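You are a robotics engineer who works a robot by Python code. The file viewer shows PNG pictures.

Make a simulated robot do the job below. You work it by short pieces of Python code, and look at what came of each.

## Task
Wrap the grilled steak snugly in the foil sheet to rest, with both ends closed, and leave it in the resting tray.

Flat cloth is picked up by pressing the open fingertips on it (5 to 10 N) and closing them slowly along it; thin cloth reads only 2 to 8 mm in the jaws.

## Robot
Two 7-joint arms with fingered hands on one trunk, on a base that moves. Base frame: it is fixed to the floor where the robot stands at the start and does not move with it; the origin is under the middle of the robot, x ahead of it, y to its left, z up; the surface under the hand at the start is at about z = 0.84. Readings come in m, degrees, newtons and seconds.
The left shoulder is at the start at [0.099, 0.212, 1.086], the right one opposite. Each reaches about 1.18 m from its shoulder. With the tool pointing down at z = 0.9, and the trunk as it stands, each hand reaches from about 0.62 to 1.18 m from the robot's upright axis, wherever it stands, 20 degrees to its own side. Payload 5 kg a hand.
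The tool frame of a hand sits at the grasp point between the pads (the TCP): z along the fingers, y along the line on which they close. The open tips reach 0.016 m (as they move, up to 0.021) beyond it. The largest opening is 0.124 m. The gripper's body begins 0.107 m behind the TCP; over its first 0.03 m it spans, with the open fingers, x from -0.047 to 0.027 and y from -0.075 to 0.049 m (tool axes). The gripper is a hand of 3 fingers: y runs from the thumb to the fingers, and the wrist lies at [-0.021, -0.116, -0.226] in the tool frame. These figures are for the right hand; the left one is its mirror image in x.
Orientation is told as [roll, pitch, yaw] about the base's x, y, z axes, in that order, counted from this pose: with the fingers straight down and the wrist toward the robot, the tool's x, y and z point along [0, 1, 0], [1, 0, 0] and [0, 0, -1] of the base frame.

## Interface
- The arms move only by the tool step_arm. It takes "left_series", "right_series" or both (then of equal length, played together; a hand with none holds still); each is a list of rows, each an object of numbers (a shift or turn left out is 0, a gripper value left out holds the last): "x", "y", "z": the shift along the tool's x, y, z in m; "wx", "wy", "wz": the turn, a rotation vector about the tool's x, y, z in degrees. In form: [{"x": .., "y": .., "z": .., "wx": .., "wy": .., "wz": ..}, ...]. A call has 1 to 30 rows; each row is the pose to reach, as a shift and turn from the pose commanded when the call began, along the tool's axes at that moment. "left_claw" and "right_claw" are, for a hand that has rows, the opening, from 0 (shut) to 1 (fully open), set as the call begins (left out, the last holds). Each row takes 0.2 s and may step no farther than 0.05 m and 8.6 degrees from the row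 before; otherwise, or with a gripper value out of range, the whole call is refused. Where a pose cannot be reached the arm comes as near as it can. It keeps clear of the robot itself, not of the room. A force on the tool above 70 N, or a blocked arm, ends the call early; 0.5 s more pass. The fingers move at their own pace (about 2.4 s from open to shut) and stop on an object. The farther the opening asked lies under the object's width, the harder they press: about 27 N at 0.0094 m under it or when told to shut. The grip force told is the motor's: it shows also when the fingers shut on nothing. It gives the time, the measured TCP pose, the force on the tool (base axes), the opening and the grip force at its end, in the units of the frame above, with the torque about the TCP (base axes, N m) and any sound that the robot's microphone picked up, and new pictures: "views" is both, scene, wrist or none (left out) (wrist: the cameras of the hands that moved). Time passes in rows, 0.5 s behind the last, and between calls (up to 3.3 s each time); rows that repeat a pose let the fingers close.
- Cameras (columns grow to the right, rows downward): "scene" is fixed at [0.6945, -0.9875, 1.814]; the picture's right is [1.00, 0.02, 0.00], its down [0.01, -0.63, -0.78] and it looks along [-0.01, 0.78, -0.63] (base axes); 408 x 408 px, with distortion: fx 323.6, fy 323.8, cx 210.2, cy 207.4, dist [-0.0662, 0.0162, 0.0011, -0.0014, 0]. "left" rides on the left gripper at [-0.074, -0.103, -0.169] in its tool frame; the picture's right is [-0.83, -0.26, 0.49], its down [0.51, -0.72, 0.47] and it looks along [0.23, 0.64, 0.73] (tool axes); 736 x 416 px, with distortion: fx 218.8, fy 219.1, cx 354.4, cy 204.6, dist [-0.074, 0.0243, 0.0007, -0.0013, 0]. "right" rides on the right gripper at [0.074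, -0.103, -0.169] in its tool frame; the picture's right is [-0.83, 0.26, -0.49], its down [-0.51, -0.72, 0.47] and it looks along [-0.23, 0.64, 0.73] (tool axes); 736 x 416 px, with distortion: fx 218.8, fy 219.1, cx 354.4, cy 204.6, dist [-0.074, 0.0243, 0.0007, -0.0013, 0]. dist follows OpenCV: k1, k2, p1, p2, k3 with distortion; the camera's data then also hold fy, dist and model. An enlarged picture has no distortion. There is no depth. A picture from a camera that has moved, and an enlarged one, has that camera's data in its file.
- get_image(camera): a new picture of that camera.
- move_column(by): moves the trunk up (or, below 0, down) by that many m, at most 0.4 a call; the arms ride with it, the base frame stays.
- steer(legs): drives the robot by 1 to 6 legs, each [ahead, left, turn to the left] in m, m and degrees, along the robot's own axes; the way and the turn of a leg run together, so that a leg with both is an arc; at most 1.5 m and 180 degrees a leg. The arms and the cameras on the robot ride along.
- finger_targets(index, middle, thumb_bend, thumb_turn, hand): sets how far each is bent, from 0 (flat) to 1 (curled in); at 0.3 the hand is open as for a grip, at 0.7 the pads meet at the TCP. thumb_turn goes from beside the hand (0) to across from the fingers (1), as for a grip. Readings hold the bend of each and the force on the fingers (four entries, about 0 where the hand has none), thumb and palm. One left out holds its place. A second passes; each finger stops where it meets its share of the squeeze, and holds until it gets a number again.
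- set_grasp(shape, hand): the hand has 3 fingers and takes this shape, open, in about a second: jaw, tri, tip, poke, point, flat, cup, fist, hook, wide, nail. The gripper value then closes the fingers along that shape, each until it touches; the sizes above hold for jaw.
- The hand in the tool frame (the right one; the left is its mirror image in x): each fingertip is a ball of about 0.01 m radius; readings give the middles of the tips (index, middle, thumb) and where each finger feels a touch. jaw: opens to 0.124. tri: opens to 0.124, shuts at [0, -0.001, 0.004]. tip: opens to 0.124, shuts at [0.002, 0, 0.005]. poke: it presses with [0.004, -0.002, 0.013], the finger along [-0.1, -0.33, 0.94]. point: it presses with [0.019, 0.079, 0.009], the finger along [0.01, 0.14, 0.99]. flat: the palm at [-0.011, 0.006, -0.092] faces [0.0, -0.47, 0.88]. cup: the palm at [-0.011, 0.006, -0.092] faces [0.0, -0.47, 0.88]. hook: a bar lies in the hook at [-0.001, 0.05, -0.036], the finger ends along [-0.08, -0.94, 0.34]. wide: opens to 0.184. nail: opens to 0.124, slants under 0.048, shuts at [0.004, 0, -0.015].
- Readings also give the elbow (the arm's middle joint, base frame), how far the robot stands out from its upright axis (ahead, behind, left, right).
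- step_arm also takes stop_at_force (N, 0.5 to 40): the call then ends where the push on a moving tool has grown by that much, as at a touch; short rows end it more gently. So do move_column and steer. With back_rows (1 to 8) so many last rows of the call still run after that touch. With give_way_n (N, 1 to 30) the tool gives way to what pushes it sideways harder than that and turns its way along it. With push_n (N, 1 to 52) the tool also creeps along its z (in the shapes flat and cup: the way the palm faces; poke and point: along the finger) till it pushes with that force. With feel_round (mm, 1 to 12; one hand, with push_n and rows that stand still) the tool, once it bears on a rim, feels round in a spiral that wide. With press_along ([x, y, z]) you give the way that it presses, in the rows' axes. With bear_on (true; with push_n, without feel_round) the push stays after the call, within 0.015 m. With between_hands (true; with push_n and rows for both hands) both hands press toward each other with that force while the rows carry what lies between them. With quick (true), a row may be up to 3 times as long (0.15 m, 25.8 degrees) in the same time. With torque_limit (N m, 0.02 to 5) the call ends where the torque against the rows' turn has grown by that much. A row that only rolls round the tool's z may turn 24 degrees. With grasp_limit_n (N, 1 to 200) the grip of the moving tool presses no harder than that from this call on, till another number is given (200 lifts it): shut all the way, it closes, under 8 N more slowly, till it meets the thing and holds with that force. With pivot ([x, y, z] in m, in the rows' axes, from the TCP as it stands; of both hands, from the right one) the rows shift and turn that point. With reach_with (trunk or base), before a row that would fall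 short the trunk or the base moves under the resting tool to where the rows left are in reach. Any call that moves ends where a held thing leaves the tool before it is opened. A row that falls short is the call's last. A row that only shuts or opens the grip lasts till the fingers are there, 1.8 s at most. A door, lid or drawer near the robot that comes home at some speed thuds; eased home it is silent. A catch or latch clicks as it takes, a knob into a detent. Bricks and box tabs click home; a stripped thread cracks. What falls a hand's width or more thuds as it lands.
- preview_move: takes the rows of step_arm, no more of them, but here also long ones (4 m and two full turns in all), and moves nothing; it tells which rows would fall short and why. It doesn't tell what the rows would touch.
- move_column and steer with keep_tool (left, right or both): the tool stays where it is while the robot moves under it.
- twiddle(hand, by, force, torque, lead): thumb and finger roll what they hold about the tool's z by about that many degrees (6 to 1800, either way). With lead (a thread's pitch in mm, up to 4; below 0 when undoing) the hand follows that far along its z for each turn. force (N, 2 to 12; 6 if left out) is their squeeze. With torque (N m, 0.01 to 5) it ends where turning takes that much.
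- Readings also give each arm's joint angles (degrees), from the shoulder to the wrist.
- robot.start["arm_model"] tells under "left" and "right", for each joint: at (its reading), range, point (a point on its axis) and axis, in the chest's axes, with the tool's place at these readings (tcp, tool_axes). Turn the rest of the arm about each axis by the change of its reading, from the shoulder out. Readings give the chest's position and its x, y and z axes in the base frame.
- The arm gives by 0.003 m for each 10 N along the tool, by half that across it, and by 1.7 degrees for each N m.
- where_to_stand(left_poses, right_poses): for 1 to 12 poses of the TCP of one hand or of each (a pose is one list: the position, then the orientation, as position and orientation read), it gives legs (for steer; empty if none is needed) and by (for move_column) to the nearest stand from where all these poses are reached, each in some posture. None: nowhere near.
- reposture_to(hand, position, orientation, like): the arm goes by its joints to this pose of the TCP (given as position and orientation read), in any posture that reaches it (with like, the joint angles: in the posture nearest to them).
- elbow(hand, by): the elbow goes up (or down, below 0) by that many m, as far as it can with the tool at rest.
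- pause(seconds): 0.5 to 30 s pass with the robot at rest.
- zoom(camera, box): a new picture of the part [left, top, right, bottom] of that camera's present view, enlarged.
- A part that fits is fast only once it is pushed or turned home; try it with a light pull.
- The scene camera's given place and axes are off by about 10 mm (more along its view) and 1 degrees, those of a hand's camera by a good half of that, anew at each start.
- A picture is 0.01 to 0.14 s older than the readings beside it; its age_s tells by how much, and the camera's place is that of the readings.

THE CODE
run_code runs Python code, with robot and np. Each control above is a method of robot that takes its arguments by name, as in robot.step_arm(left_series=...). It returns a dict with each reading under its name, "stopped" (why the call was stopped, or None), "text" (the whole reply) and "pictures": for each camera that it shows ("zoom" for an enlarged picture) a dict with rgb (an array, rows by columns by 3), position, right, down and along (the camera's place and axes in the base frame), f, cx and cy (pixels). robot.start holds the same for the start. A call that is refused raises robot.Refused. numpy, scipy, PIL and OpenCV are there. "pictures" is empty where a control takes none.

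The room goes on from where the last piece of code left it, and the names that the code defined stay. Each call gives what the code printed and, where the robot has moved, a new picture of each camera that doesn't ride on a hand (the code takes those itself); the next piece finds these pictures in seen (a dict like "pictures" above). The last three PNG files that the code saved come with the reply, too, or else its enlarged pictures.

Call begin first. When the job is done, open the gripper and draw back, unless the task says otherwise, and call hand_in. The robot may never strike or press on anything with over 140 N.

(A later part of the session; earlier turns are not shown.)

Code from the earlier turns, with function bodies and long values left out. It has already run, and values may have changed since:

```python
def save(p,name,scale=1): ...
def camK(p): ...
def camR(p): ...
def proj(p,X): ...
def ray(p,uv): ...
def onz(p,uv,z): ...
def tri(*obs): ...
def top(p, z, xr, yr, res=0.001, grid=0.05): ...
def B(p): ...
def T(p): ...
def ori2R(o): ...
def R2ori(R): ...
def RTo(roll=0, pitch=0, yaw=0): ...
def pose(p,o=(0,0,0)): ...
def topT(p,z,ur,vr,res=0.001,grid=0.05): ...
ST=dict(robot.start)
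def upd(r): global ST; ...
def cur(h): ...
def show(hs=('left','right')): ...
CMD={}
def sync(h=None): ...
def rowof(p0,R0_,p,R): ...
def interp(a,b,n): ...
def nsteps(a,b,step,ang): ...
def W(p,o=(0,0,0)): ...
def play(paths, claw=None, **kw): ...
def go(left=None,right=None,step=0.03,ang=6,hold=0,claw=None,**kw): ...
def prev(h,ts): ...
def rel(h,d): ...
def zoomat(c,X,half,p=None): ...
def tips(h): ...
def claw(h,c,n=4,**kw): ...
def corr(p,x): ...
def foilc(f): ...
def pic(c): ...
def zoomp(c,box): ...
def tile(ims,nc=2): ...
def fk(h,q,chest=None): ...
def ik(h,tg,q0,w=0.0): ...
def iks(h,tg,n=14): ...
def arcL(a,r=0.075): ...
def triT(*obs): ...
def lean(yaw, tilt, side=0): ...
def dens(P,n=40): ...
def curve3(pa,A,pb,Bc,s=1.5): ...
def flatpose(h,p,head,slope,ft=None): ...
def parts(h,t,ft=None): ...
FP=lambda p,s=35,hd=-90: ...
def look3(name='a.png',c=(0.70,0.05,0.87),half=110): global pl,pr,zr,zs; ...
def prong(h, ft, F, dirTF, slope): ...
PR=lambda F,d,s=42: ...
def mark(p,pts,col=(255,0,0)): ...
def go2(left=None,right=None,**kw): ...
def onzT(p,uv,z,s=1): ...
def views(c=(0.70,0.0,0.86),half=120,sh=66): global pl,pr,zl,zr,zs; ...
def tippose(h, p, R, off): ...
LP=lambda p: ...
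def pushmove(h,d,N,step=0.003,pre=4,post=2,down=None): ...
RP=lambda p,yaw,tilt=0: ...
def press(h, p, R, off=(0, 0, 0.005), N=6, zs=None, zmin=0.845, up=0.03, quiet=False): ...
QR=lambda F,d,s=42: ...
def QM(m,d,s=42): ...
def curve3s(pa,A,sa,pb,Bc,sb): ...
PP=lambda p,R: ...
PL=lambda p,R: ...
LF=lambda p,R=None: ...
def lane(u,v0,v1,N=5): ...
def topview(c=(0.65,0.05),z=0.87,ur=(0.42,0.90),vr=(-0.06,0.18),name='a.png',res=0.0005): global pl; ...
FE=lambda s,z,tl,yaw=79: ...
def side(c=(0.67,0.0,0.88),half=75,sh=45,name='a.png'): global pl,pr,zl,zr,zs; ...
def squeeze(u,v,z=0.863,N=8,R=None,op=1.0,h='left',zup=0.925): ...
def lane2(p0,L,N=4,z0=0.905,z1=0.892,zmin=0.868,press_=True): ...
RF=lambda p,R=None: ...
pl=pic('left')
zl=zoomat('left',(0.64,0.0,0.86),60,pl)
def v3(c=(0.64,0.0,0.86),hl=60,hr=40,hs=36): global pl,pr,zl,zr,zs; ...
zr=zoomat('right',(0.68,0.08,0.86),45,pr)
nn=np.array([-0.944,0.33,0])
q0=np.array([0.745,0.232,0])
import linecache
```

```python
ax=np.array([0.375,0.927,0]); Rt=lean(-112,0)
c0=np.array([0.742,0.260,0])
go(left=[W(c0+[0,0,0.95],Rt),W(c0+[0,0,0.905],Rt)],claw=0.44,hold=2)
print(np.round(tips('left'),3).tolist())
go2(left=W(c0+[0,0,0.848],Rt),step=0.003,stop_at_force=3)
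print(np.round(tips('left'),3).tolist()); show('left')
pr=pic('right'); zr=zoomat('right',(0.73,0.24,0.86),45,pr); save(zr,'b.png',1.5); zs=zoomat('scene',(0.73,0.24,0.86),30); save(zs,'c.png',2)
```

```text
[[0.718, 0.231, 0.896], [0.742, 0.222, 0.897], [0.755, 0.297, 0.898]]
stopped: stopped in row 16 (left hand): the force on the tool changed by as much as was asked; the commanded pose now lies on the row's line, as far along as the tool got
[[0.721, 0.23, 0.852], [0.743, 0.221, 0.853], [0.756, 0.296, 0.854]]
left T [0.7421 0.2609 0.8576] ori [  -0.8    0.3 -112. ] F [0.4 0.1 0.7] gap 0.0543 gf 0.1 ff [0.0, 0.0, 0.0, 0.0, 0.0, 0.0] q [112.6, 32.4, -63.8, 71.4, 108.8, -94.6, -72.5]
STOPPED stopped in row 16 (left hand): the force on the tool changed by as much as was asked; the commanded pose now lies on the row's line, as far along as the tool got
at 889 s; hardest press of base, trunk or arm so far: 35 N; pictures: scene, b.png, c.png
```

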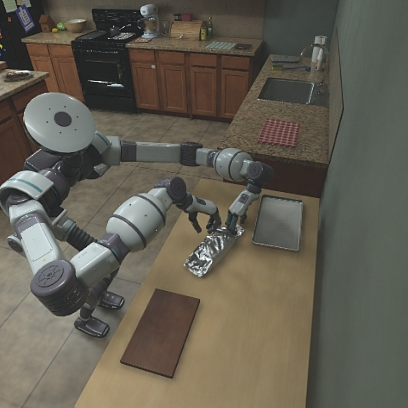

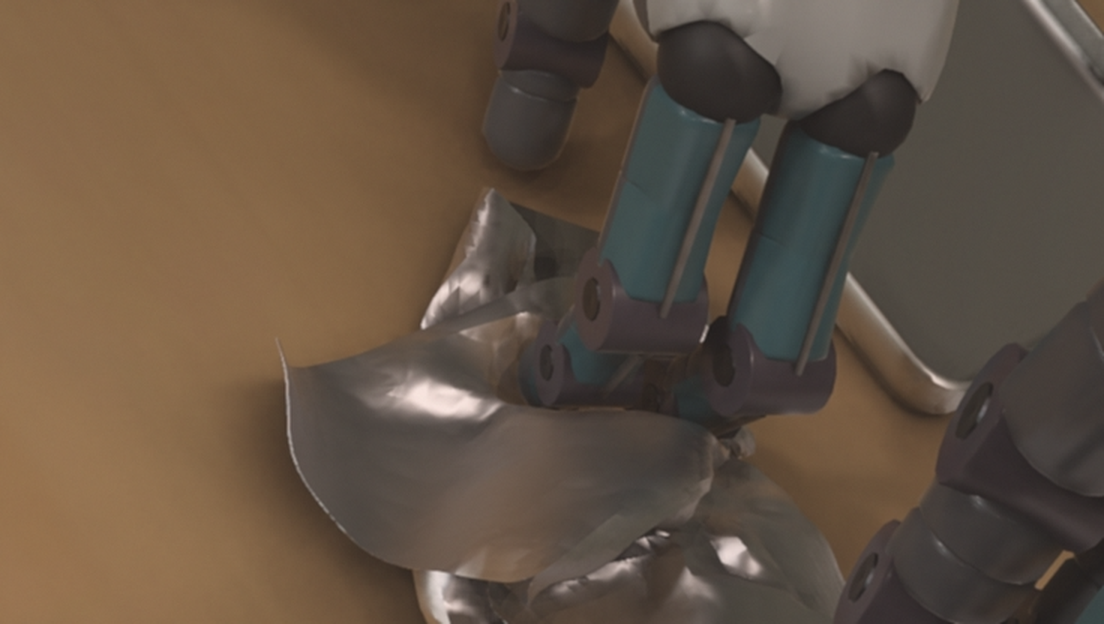

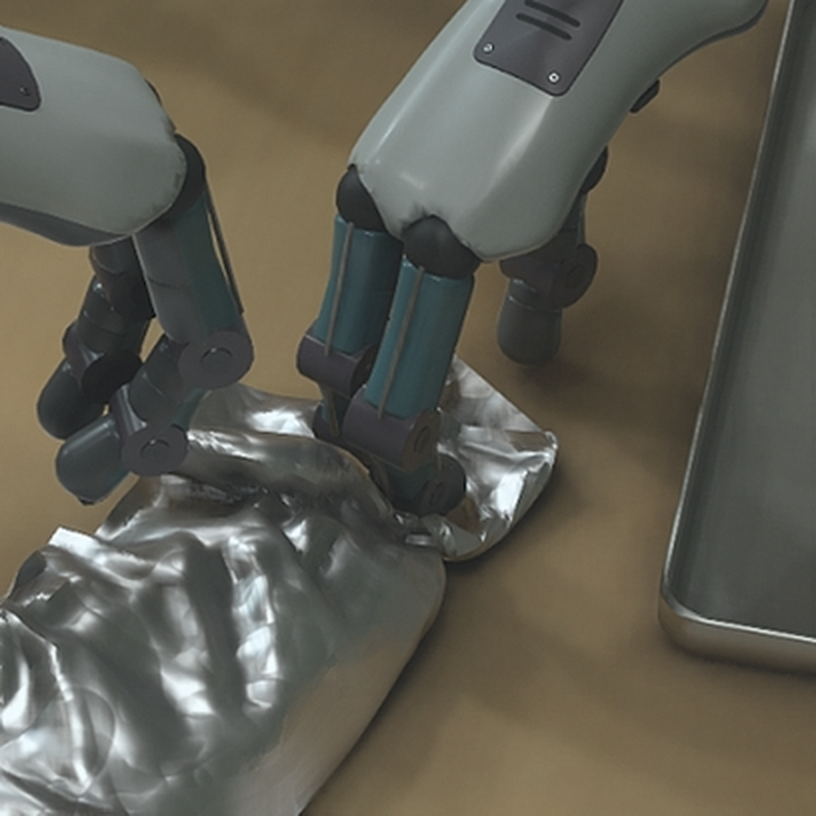

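```python
Rt=lean(-112,2.5)
go(left=W(T(CMD['left'][0])+[0,0,-0.0005],Rt),hold=1)
print(np.round(tips('left'),4).tolist()); show('left')
ims=[]
for c in (0.33,0.22,0.11):
    t=rel('left',-ax*0.0068)
    r=play({'left':interp(CMD['left'],t,2)+[t]},claw=c,grasp_limit_n=10)
    ims.append(zoomat('scene',(0.74,0.25,0.86),22)); ims.append(zoomat('right',(0.735,0.25,0.86),35))
    print(np.round(tips('left'),3).tolist(),ST['left_finger forces'])
tile([ims[1],ims[3],ims[5]]).save('a.png'); tile([ims[0],ims[2],ims[4]]).save('b.png')
```

```text
[[0.7211, 0.2282, 0.8537], [0.7434, 0.2195, 0.855], [0.757, 0.2957, 0.8525]]
left T [0.742  0.2598 0.8579] ori [   0.3   -2.3 -112. ] F [0.2 0.8 1.7] gap 0.0543 gf 0.0 ff [0.0, 0.0, 0.0, 0.0, 2.1, 0.0] q [111.5, 32.7, -62.5, 71.4, 110.0, -93.9, -73.6]
[[0.72, 0.23, 0.854], [0.742, 0.221, 0.854], [0.751, 0.284, 0.853]] [0.0, 0.1, 0.1, 0.1, 0.7, 0.0]
[[0.722, 0.233, 0.856], [0.742, 0.22, 0.857], [0.741, 0.262, 0.856]] [0.1, 0.1, 0.0, 0.0, 0.0, 0.0]
stopped: stopped in row 2 (left hand): the held thing left the tool; the commanded pose is now the measured one
[[0.723, 0.234, 0.854], [0.745, 0.224, 0.854], [0.743, 0.262, 0.854]] [0.0, 0.0, 0.0, 0.0, 0.0, 0.0]
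at 895 s; hardest press of base, trunk or arm so far: 35 N; pictures: scene, a.png, b.png
```

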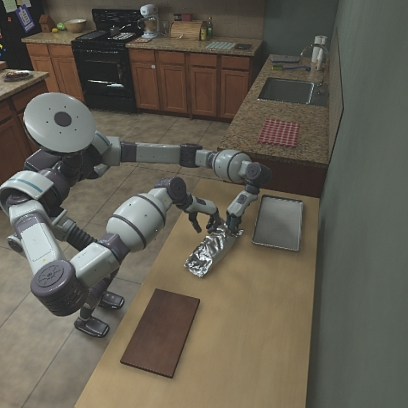

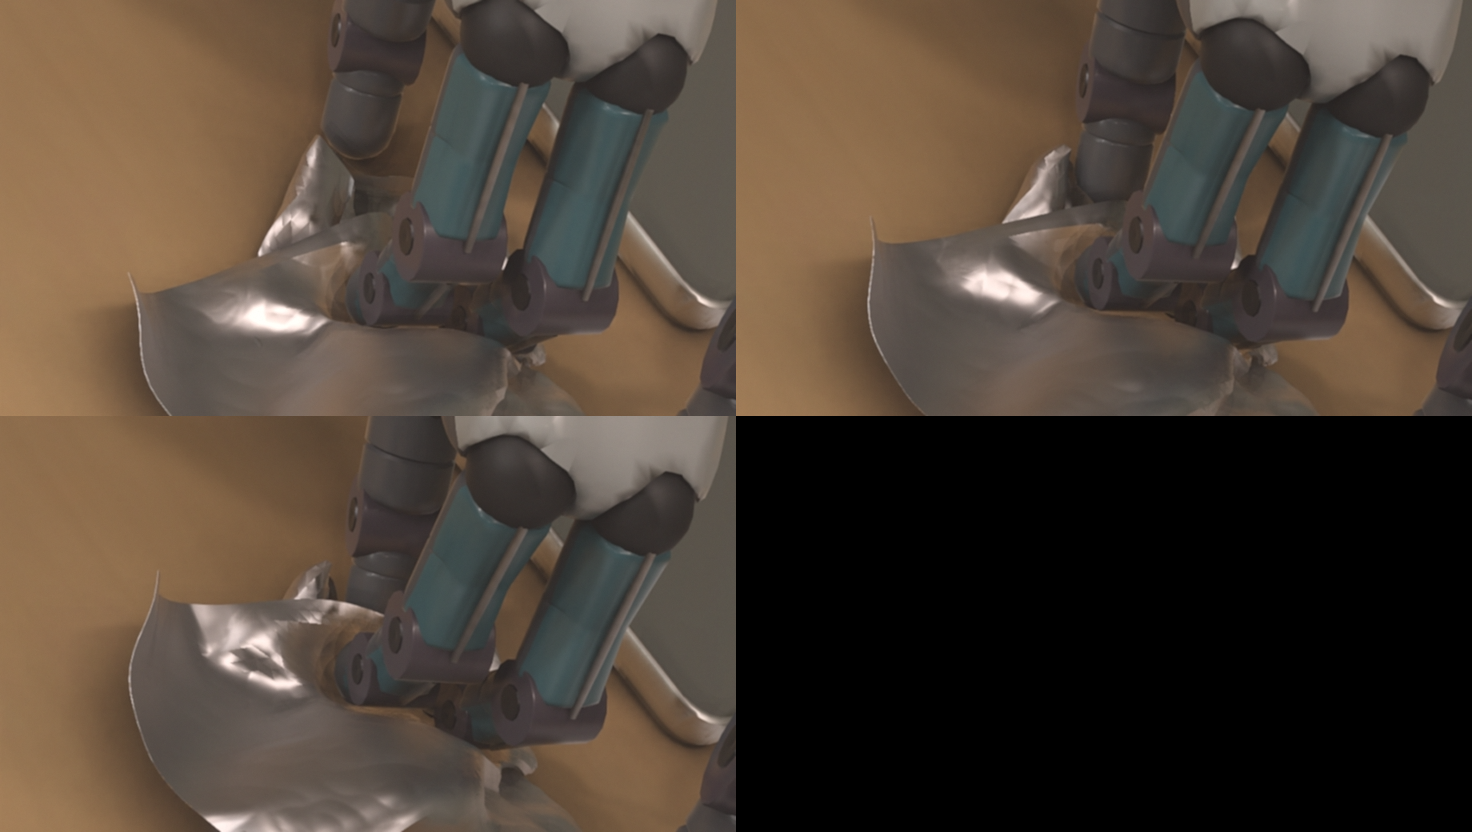

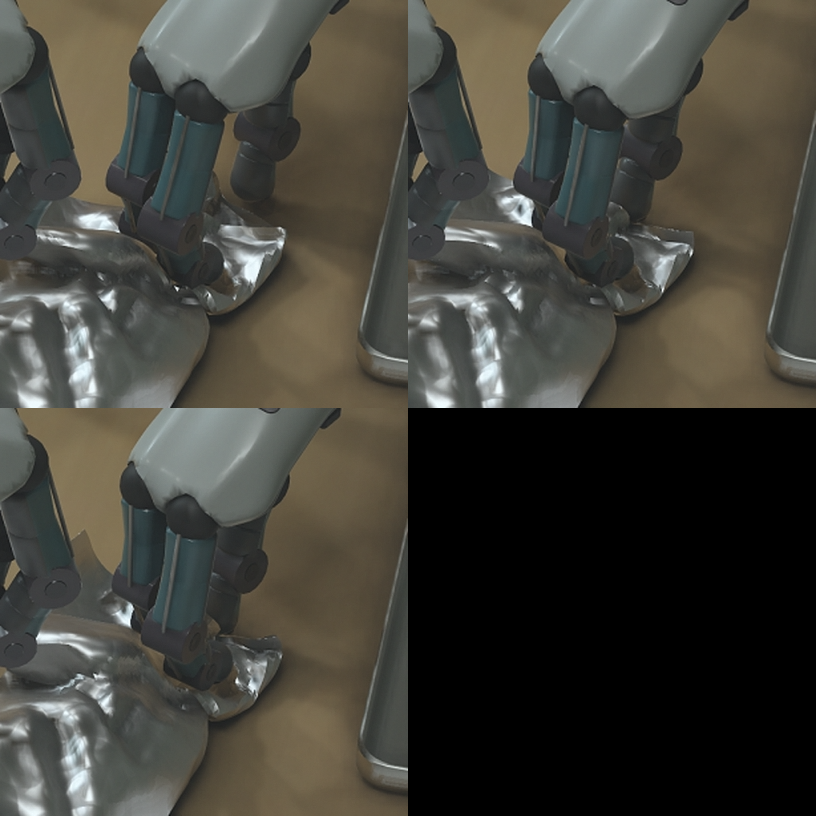

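```python
t=rel('left',-ax*0.006)
r=play({'left':interp(CMD['left'],t,2)+[t]*2},claw=0.0,grasp_limit_n=10)
claw('left',0.0,4)
print(np.round(tips('left'),3).tolist()); show('left')
claw('left',0.14,5)
go2(left=rel('left',(0,0,0.07)),step=0.008)
go2(left=[W((0.80,0.35,0.94),lean(-80,0))],step=0.02)
v3((0.72,0.22,0.86),50,50,30)
```

```text
[[0.724, 0.235, 0.854], [0.747, 0.227, 0.854], [0.738, 0.248, 0.855]]
left T [0.7349 0.2418 0.8578] ori [   0.3   -2.4 -112.1] F [ 0.4  0.  -0.2] gap 0.0039 gf 9.9 ff [0.0, 0.0, 0.0, 0.0, 0.0, 0.1] q [111.0, 32.3, -62.1, 73.4, 109.7, -92.9, -71.6]
at 903 s; hardest press of base, trunk or arm so far: 35 N; pictures: scene, a.png, b.png, c.png
```

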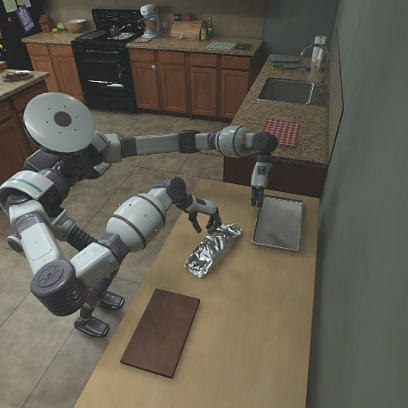

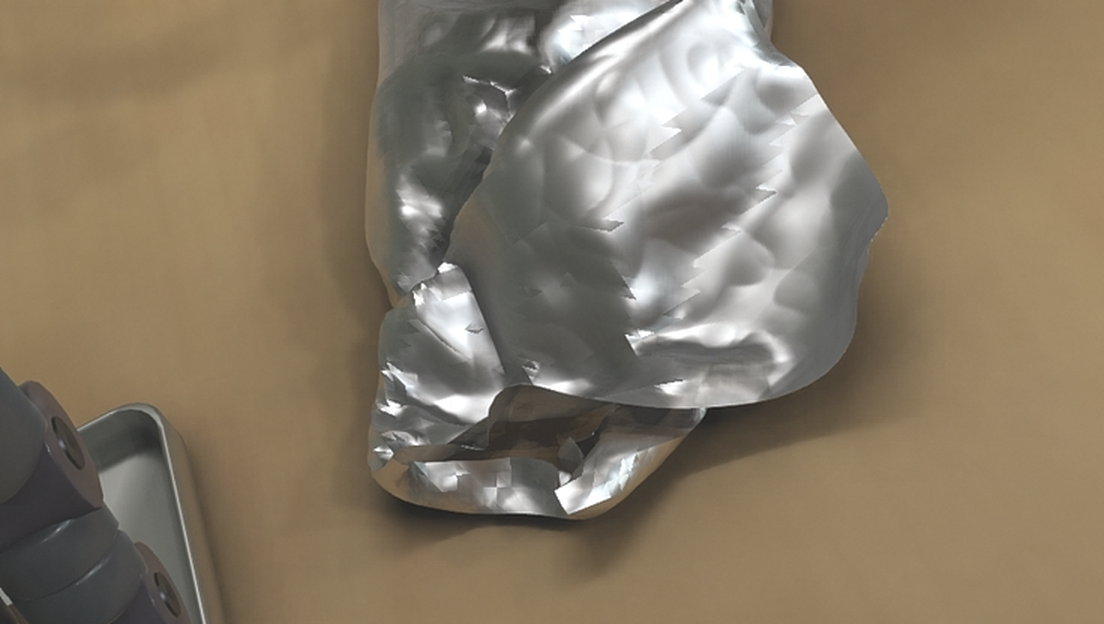

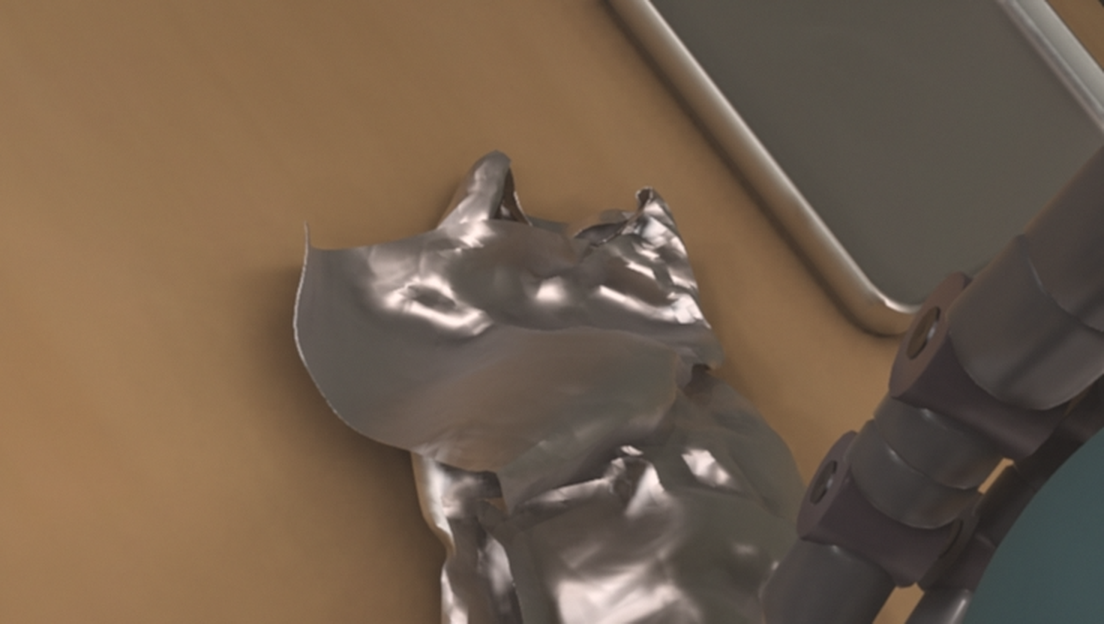

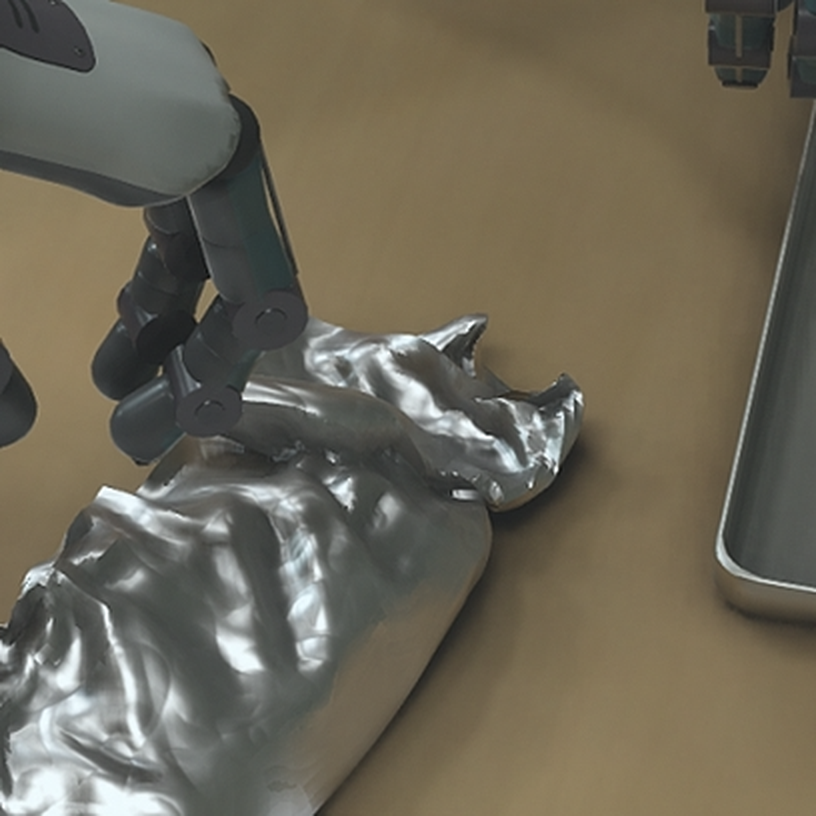

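```python
for n,a_,b_ in [('flap corner',(878,232),(306,222)),('near corner',(556,487),(497,152)),('far corner',(383,448),(645,188)),('top edge mid',(510,386),(560,235)),('buckle near',(745,5),(500,470))]:
    print(n,triT((zl,a_,1.5),(zr,b_,1.5)))
print(triT((zs,(485,315),2),(zr,(497,152),1.5)),triT((zs,(566,375),2),(zr,(645,188),1.5)))
for uv in [(400,500),(480,514),(580,518),(700,415)]: print(onzT(zl,(uv[0]/1.5,uv[1]/1.5),0.848))
```

```text
flap corner (array([0.6575, 0.2547, 0.8834]), [0.0009, 0.0009])
near corner (array([0.7295, 0.2697, 0.8646]), [0.0007, 0.0007])
far corner (array([0.7618, 0.2444, 0.869 ]), [0.0008, 0.0008])
top edge mid (array([0.7302, 0.2403, 0.8659]), [0.0013, 0.0013])
buckle near (array([0.6565, 0.1834, 0.8897]), [0.0028, 0.0028])
(array([0.7303, 0.2707, 0.8618]), [0.0008, 0.0008]) (array([0.7624, 0.245 , 0.8666]), [0.0007, 0.0007])
[0.766 0.244 0.848]
[0.749 0.257 0.848]
[0.729 0.268 0.848]
[0.697 0.254 0.848]
at 903 s; hardest press of base, trunk or arm so far: 35 N; pictures: none, as the robot has not moved
```

```python
ax=np.array([0.47,0.883,0]); Rl=lean(-118,-8)
go2(left=W((0.78,0.32,0.93),Rl),step=0.02)
claw('left',0.14,5)
ft=np.array(ST['left_fingertips']); OFL=(ft[0]+ft[1])/2; print(OFL)
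p1=np.array([0.747,0.257,0])
go2(left=[LF(p1+0.04*ax+[0,0,0.90]),LF(p1+0.04*ax+[0,0,0.866])],step=0.012,hold=1)
dz=cur('left')[0][2]-CMD['left'][0][2]; print(dz,tips('left'))
go2(left=[LF(p1+0.035*ax+[0,0,0.864-dz]),LF(p1-0.008*ax+[0,0,0.864-dz]),LF(p1-0.015*ax+[0,0,0.856-dz]),LF(p1-0.015*ax+[0,0,0.84])],step=0.003,stop_at_force=4)
pushmove('left',(0,0,0),8,pre=5,post=0)
print(tips('left')); show('left')
go2(left=rel('left',(0,0,0.06)),step=0.01)
go2(left=[W((0.80,0.35,0.94),lean(-80,0))],step=0.02)
v3((0.72,0.22,0.86),50,50,30)
```

```text
[0.0041 0.0175 0.0053]
-0.0006909086861794922 [[0.7567 0.2984 0.8651]
 [0.7788 0.2881 0.8655]
 [0.7807 0.3268 0.8726]]
stopped: stopped in row 4 (left hand): the force on the tool changed by as much as was asked; the commanded pose now lies on the row's line, as far along as the tool got
[[0.7283 0.2506 0.8521]
 [0.7508 0.2394 0.8507]
 [0.7526 0.2781 0.8576]]
left T [0.7438 0.2612 0.8581] ori [   0.3    7.8 -117.8] F [ 1.7 -1.3  6.9] gap 0.0181 gf 0.1 ff [3.8, 0.0, 0.0, 0.0, 0.0, 0.1] q [114.1, 31.1, -65.4, 73.3, 103.2, -97.4, -75.4]
at 920 s; hardest press of base, trunk or arm so far: 35 N; pictures: scene, a.png, b.png, c.png
```

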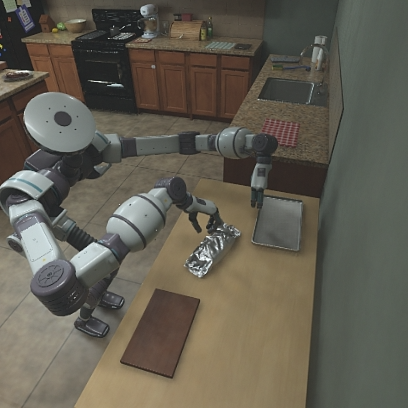

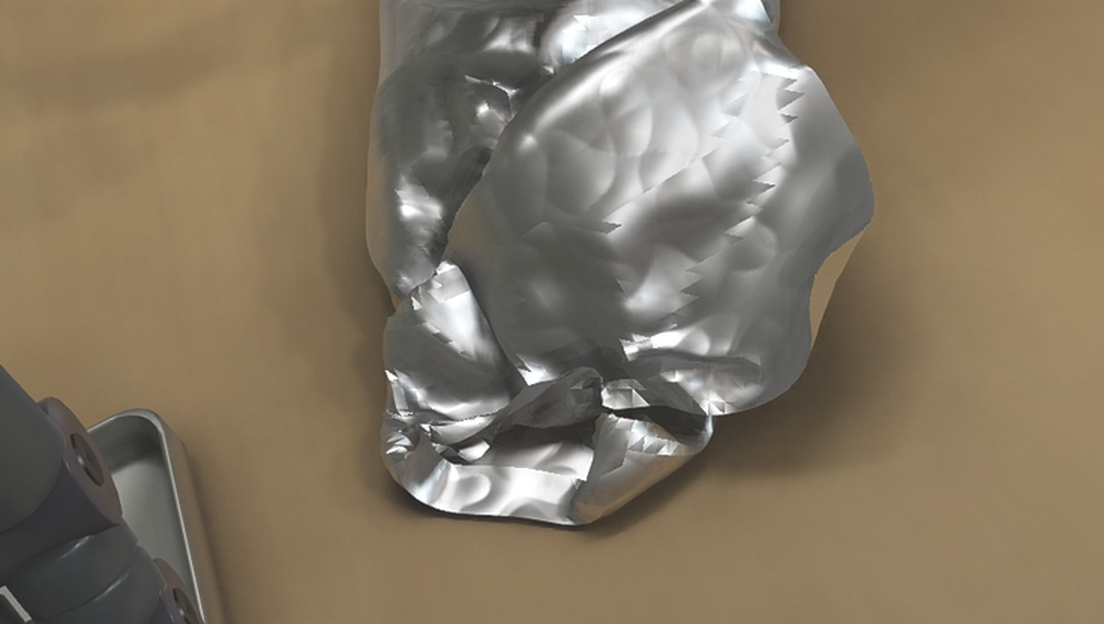

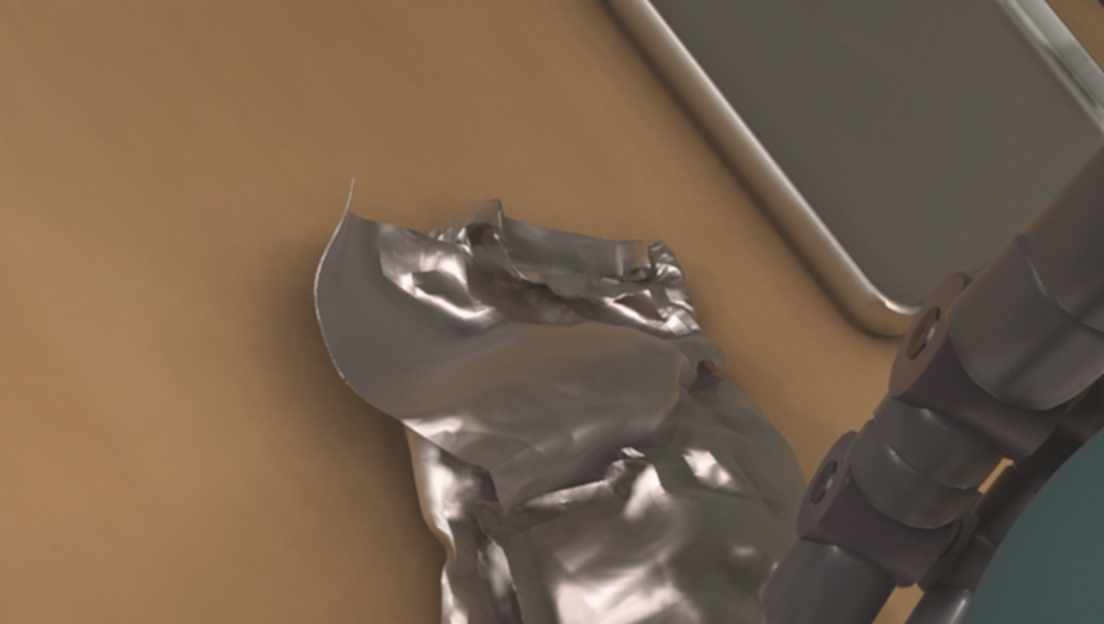

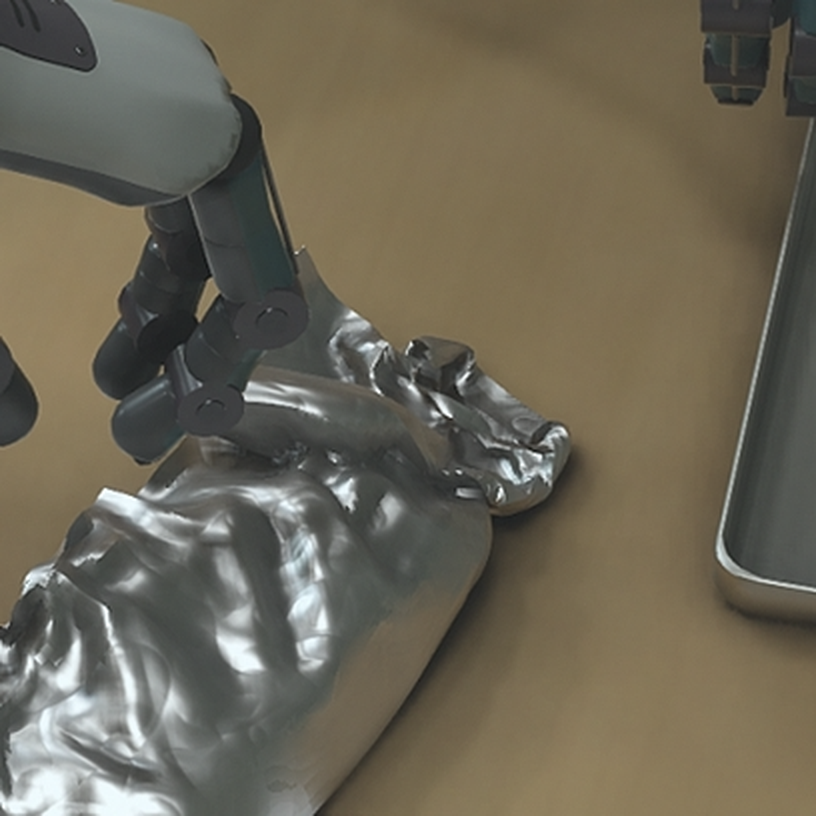

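```python
print(prev('left',[W((0.70,0.36,0.95),lean(-40,0)),W((0.62,0.33,0.90),lean(-15,15))]))
print(prev('right',[W((0.58,0.02,0.91),lean(10,15))]))
go2(left=[W((0.70,0.36,0.95),lean(-40,0)),W((0.62,0.33,0.90),lean(-15,15))],right=[W((0.60,0.04,0.96),lean(20,0)),W((0.57,0.02,0.91),lean(10,15))],step=0.02)
show()
v3((0.68,0.16,0.87),70,70,45)
```

```text
every row is in reach
left fingertips at the last pose, as now bent (base frame): [[0.697, 0.138, 0.896], [0.709, 0.16, 0.896], [0.67, 0.165, 0.888]]
every row is in reach
right fingertips at the last pose, as now bent (base frame): [[0.587, -0.124, 0.909], [0.585, -0.149, 0.909], [0.549, -0.13, 0.9]]
left T [0.6211 0.3305 0.8968] ori [  0.  -14.8 -15. ] F [-0.5 -0.   0.5] gap 0.018 gf 0.0 ff [0.0, 0.0, 0.0, 0.1, 0.1, 0.1] q [102.5, 65.8, -61.7, 131.0, 48.0, -65.5, 51.4]
right T [0.5714 0.0226 0.91  ] ori [  0.2 -15.3  10. ] F [-0.9  0.1  0.2] gap 0.0172 gf 0.0 ff [0.1, 0.1, 0.0, 0.1, 0.0, 0.0] q [126.6, 56.5, -87.6, 139.7, 41.1, -78.2, 78.9]
at 923 s; hardest press of base, trunk or arm so far: 35 N; pictures: scene, a.png, b.png, c.png
```

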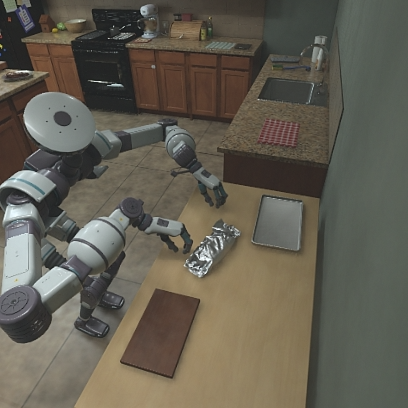

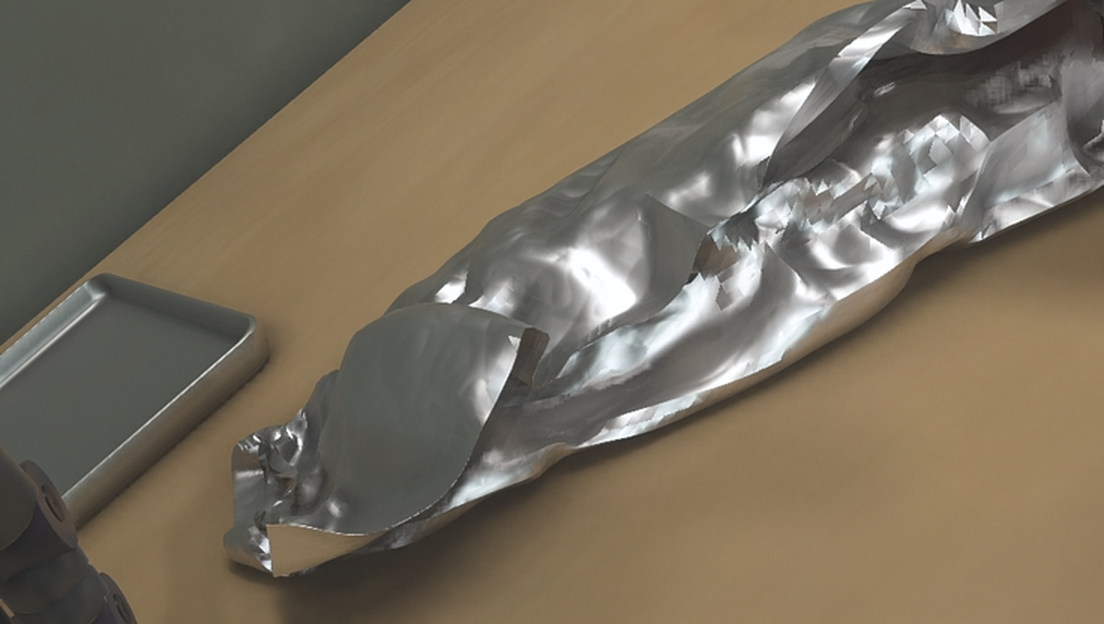

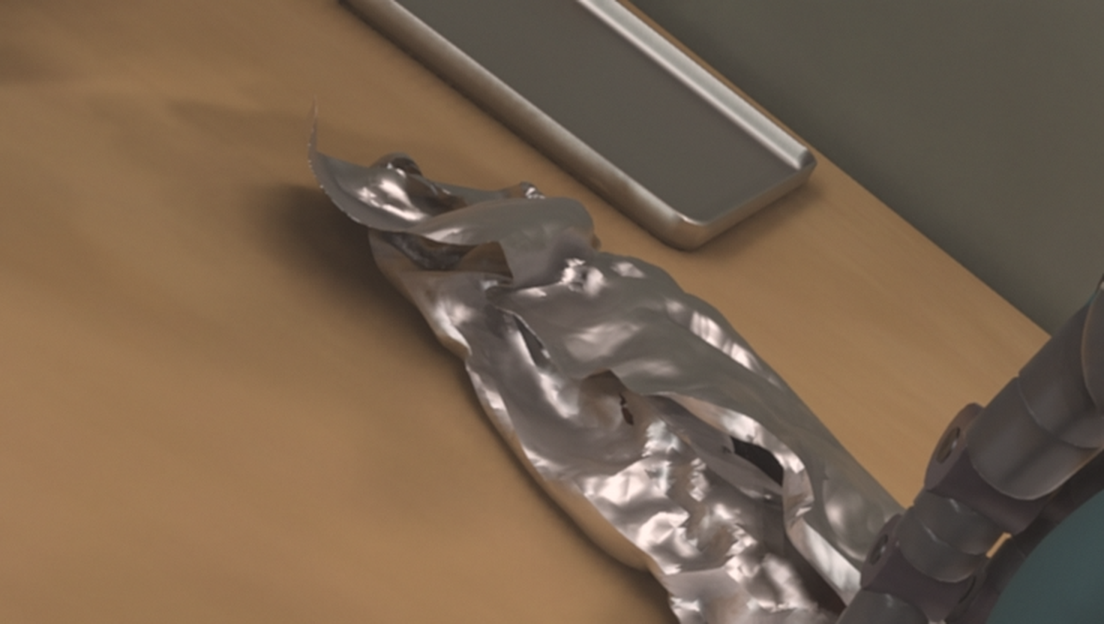

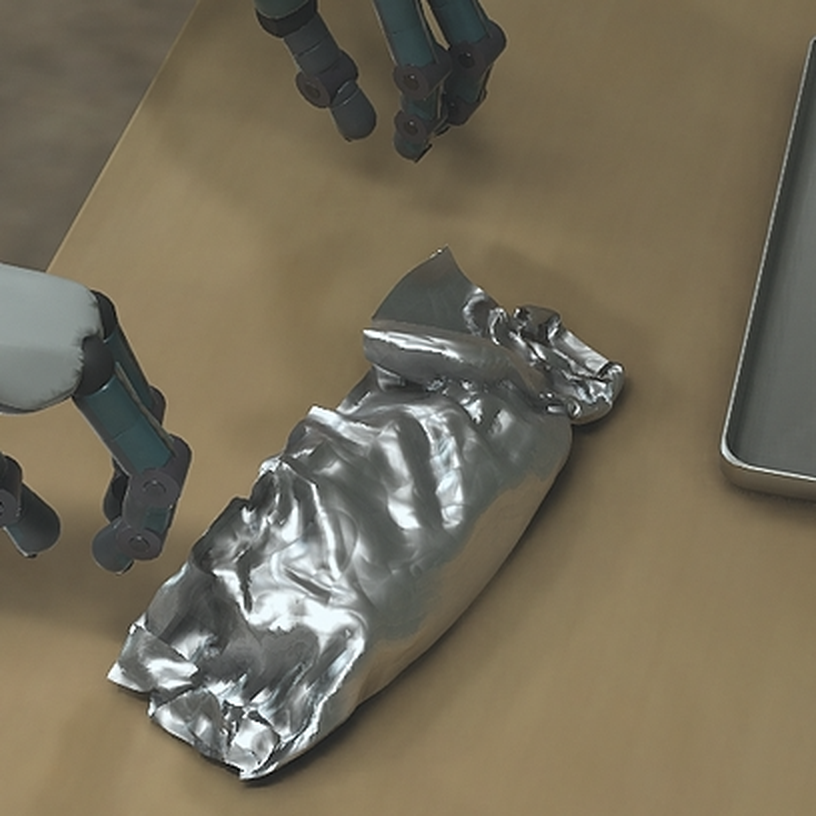

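```python
Rl=lean(-22,-8); nn=np.array([-0.927,0.375,0])
go2(left=W((0.66,0.25,0.97),Rl),right=W((0.58,-0.01,0.92),lean(15,12)),step=0.02)
claw('left',0.6,6); ft=np.array(ST['left_fingertips']); OFL=ft[:2].mean(0)
p0=np.array([0.712,0.197,0]); P=lambda s,z: LF(p0+nn*s+[0,0,z])
go2(left=[P(0,0.93),P(0,0.905)],step=0.012,hold=1)
go2(left=[P(0.02,0.895),P(0.036,0.88)],step=0.004,stop_at_force=3)
print(np.round(tips('left'),3).tolist(),ST['left_finger forces'])
A=zoomat('right',(0.68,0.2,0.87),45); A2=zoomat('left',(0.68,0.2,0.87),70)
go2(left=[P(0.04,0.86),P(0.04,0.84)],step=0.003,stop_at_force=3)
print(np.round(tips('left'),3).tolist(),ST['left_finger forces'])
tile([A,A2,zoomat('right',(0.68,0.2,0.87),45),zoomat('left',(0.68,0.2,0.87),70)]).save('a.png')
save(zoomat('scene',(0.68,0.16,0.87),45),'c.png',2)
```

```text
[[0.675, 0.197, 0.875], [0.684, 0.221, 0.874], [0.591, 0.243, 0.888]] [0.1, 0.0, 0.0, 0.0, 0.1, 0.0]
stopped: stopped in row 3 (left hand): the force on the tool changed by as much as was asked; the commanded pose now lies on the row's line, as far along as the tool got
[[0.672, 0.199, 0.852], [0.682, 0.223, 0.851], [0.59, 0.244, 0.866]] [0.1, 0.0, 0.1, 0.0, 0.1, 0.0]
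at 937 s; hardest press of base, trunk or arm so far: 35 N; pictures: scene, a.png, c.png
```

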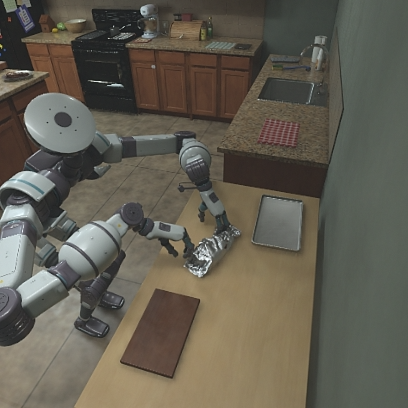

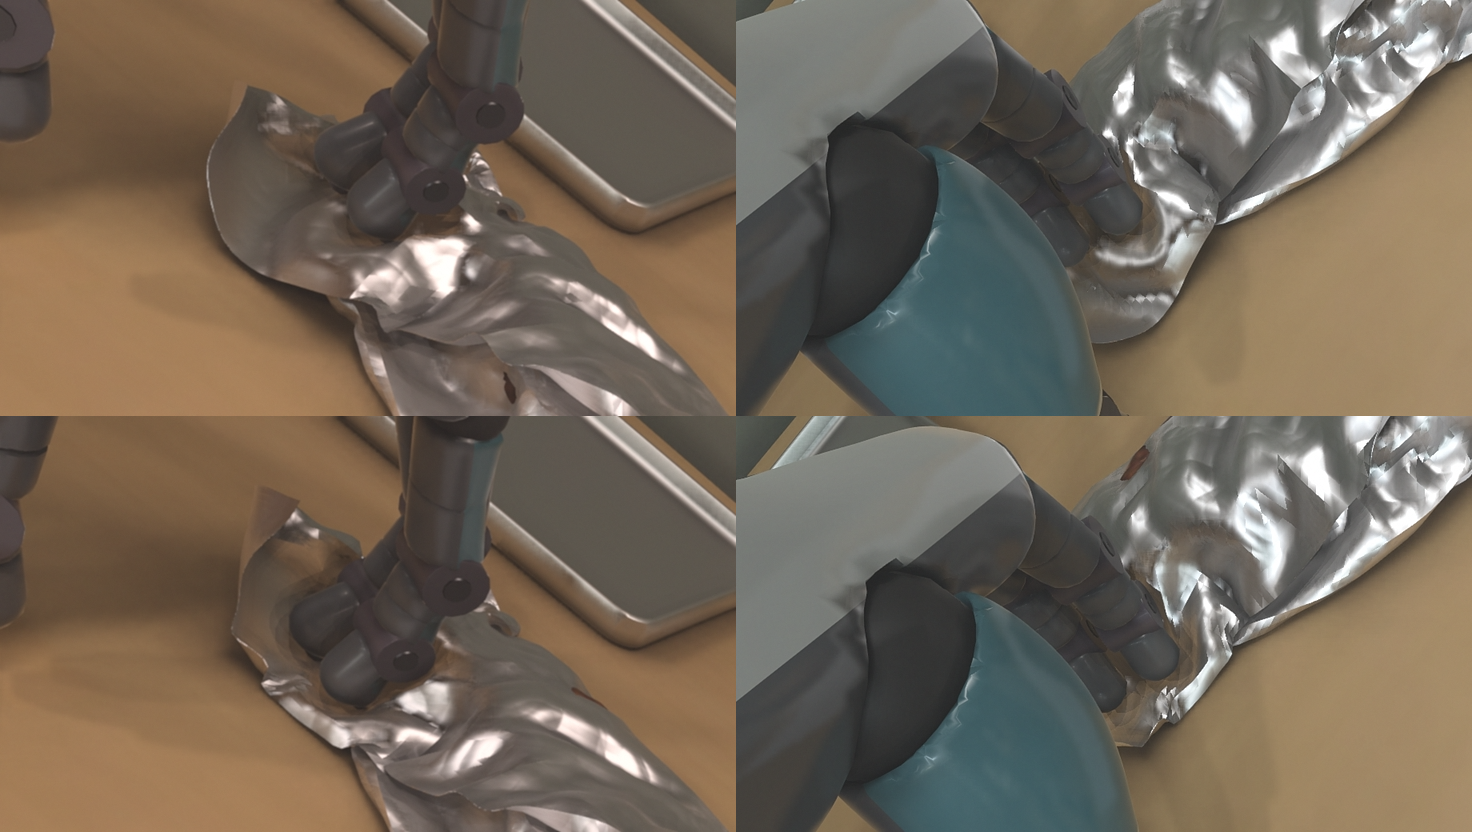

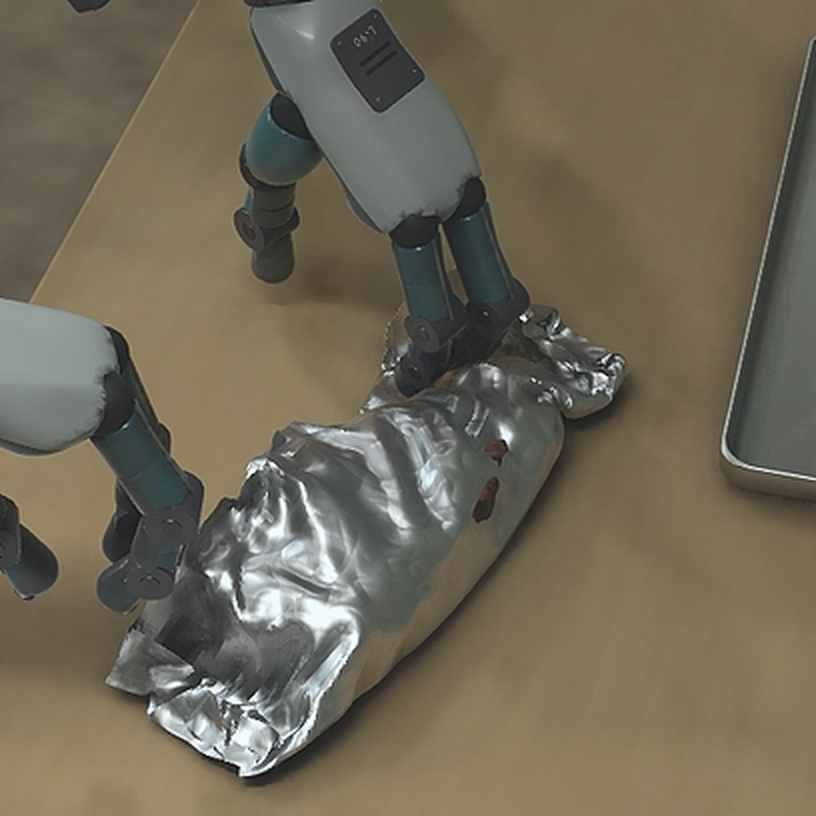

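```python
go2(left=rel('left',(0.003,0,0.07)),step=0.008)
go2(left=W((0.66,0.32,0.94),lean(-25,0)),step=0.02)
v3((0.68,0.20,0.87),55,45,45)
```

```text
at 940 s; hardest press of base, trunk or arm so far: 35 N; pictures: scene, a.png, b.png, c.png
```

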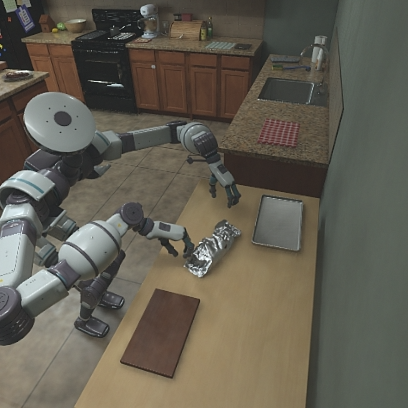

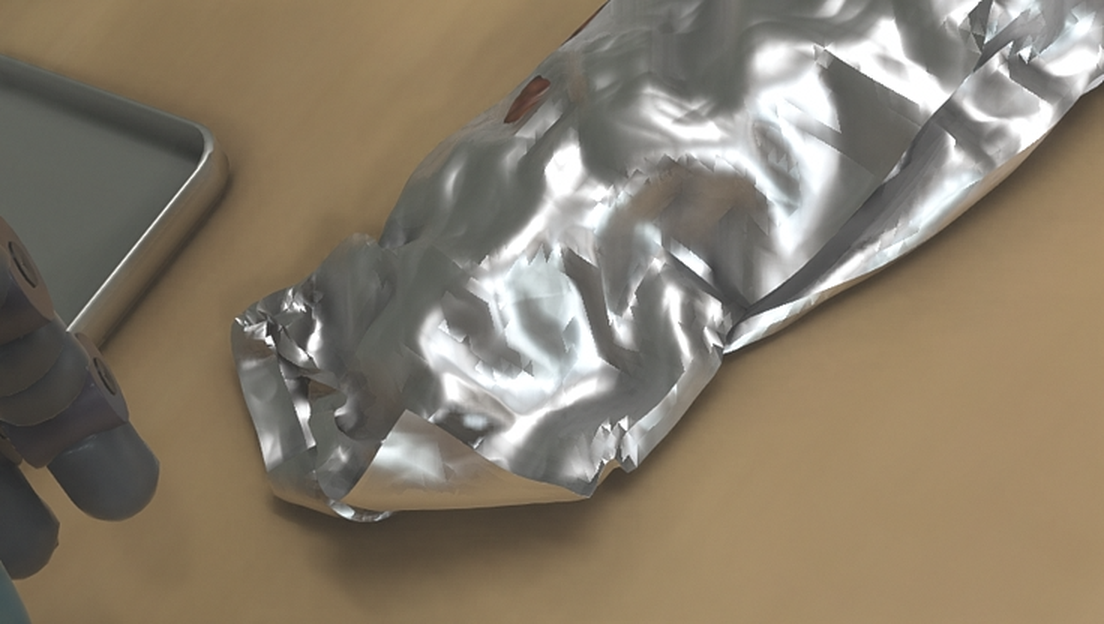

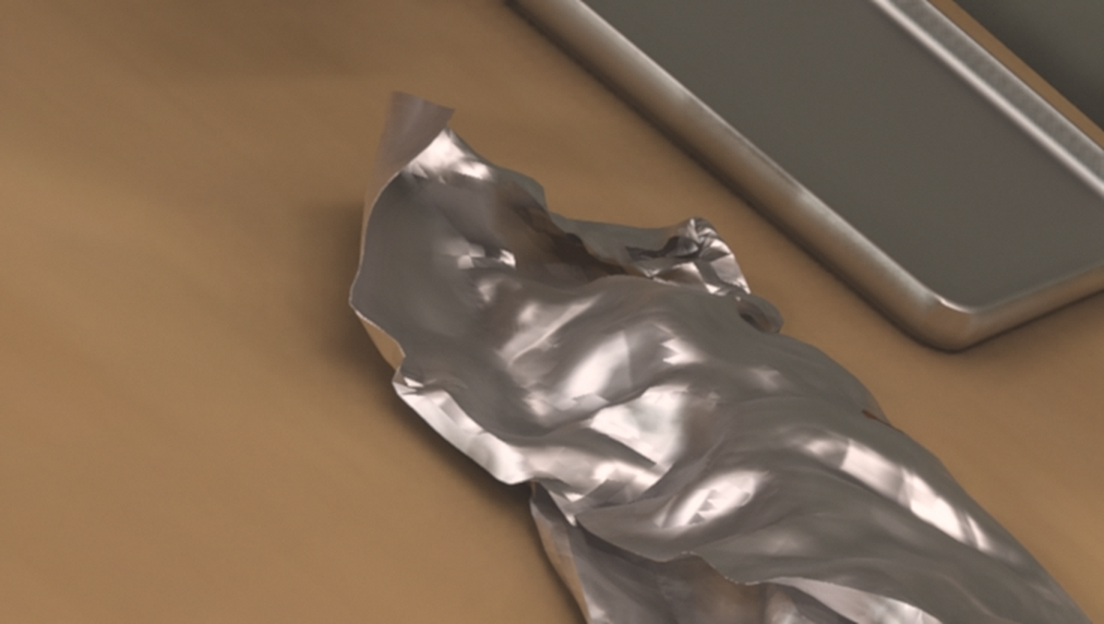

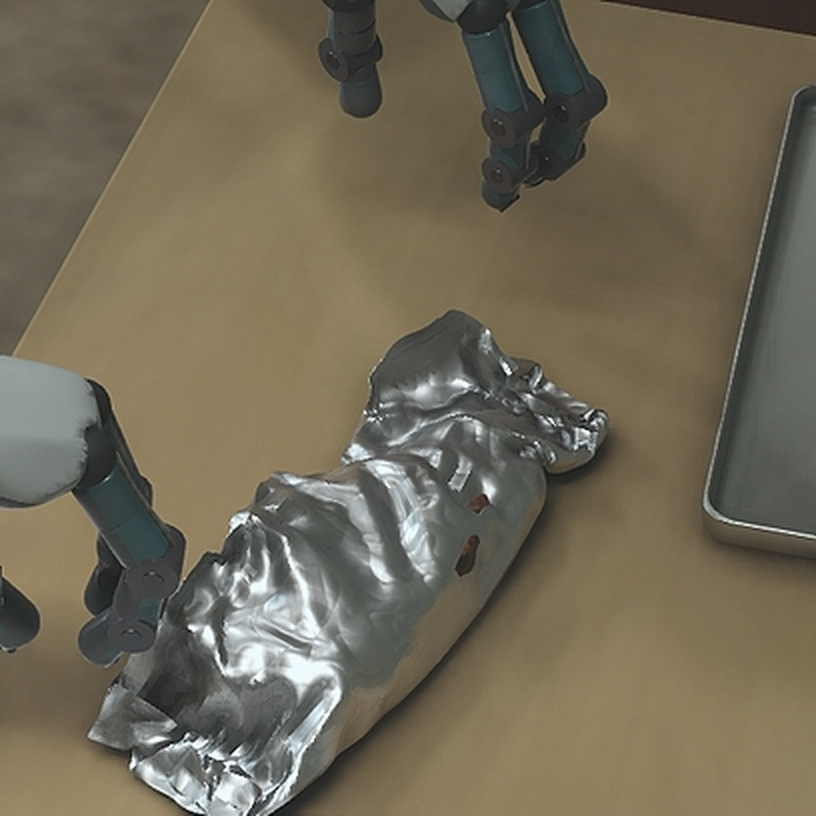

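```python
for n,a_,b_ in [('tip',(408,410),(455,108)),('edge1',(590,497),(350,302)),('edge2',(620,465),(403,357)),('edge3',(726,352),(527,482)),('far corner',(240,322),(695,218)),('top2',(345,498),(395,92))]:
    print(n,triT((zl,a_,1.5),(zr,b_,1.5)))
print(triT((zl,(527,100),1.5),(zs,(478,503),2)))
I=topT(pl,0.855,(0.60,0.82),(0.10,0.32),0.0003); I.save('a.png')
```

```text
tip (array([0.6785, 0.2402, 0.893 ]), [0.0018, 0.0018])
edge1 (array([0.6493, 0.2277, 0.8595]), [0.0014, 0.0014])
edge2 (array([0.6516, 0.2158, 0.8543]), [0.0021, 0.0021])
edge3 (array([0.65  , 0.1795, 0.8516]), [0.002, 0.002])
far corner (array([0.7604, 0.2328, 0.8608]), [0.0012, 0.0012])
top2 (array([0.6851, 0.2613, 0.8807]), [0.0024, 0.0024])
(array([0.7244, 0.1467, 0.8707]), [0.0009, 0.0009])
at 940 s; hardest press of base, trunk or arm so far: 35 N; pictures: a.png
```

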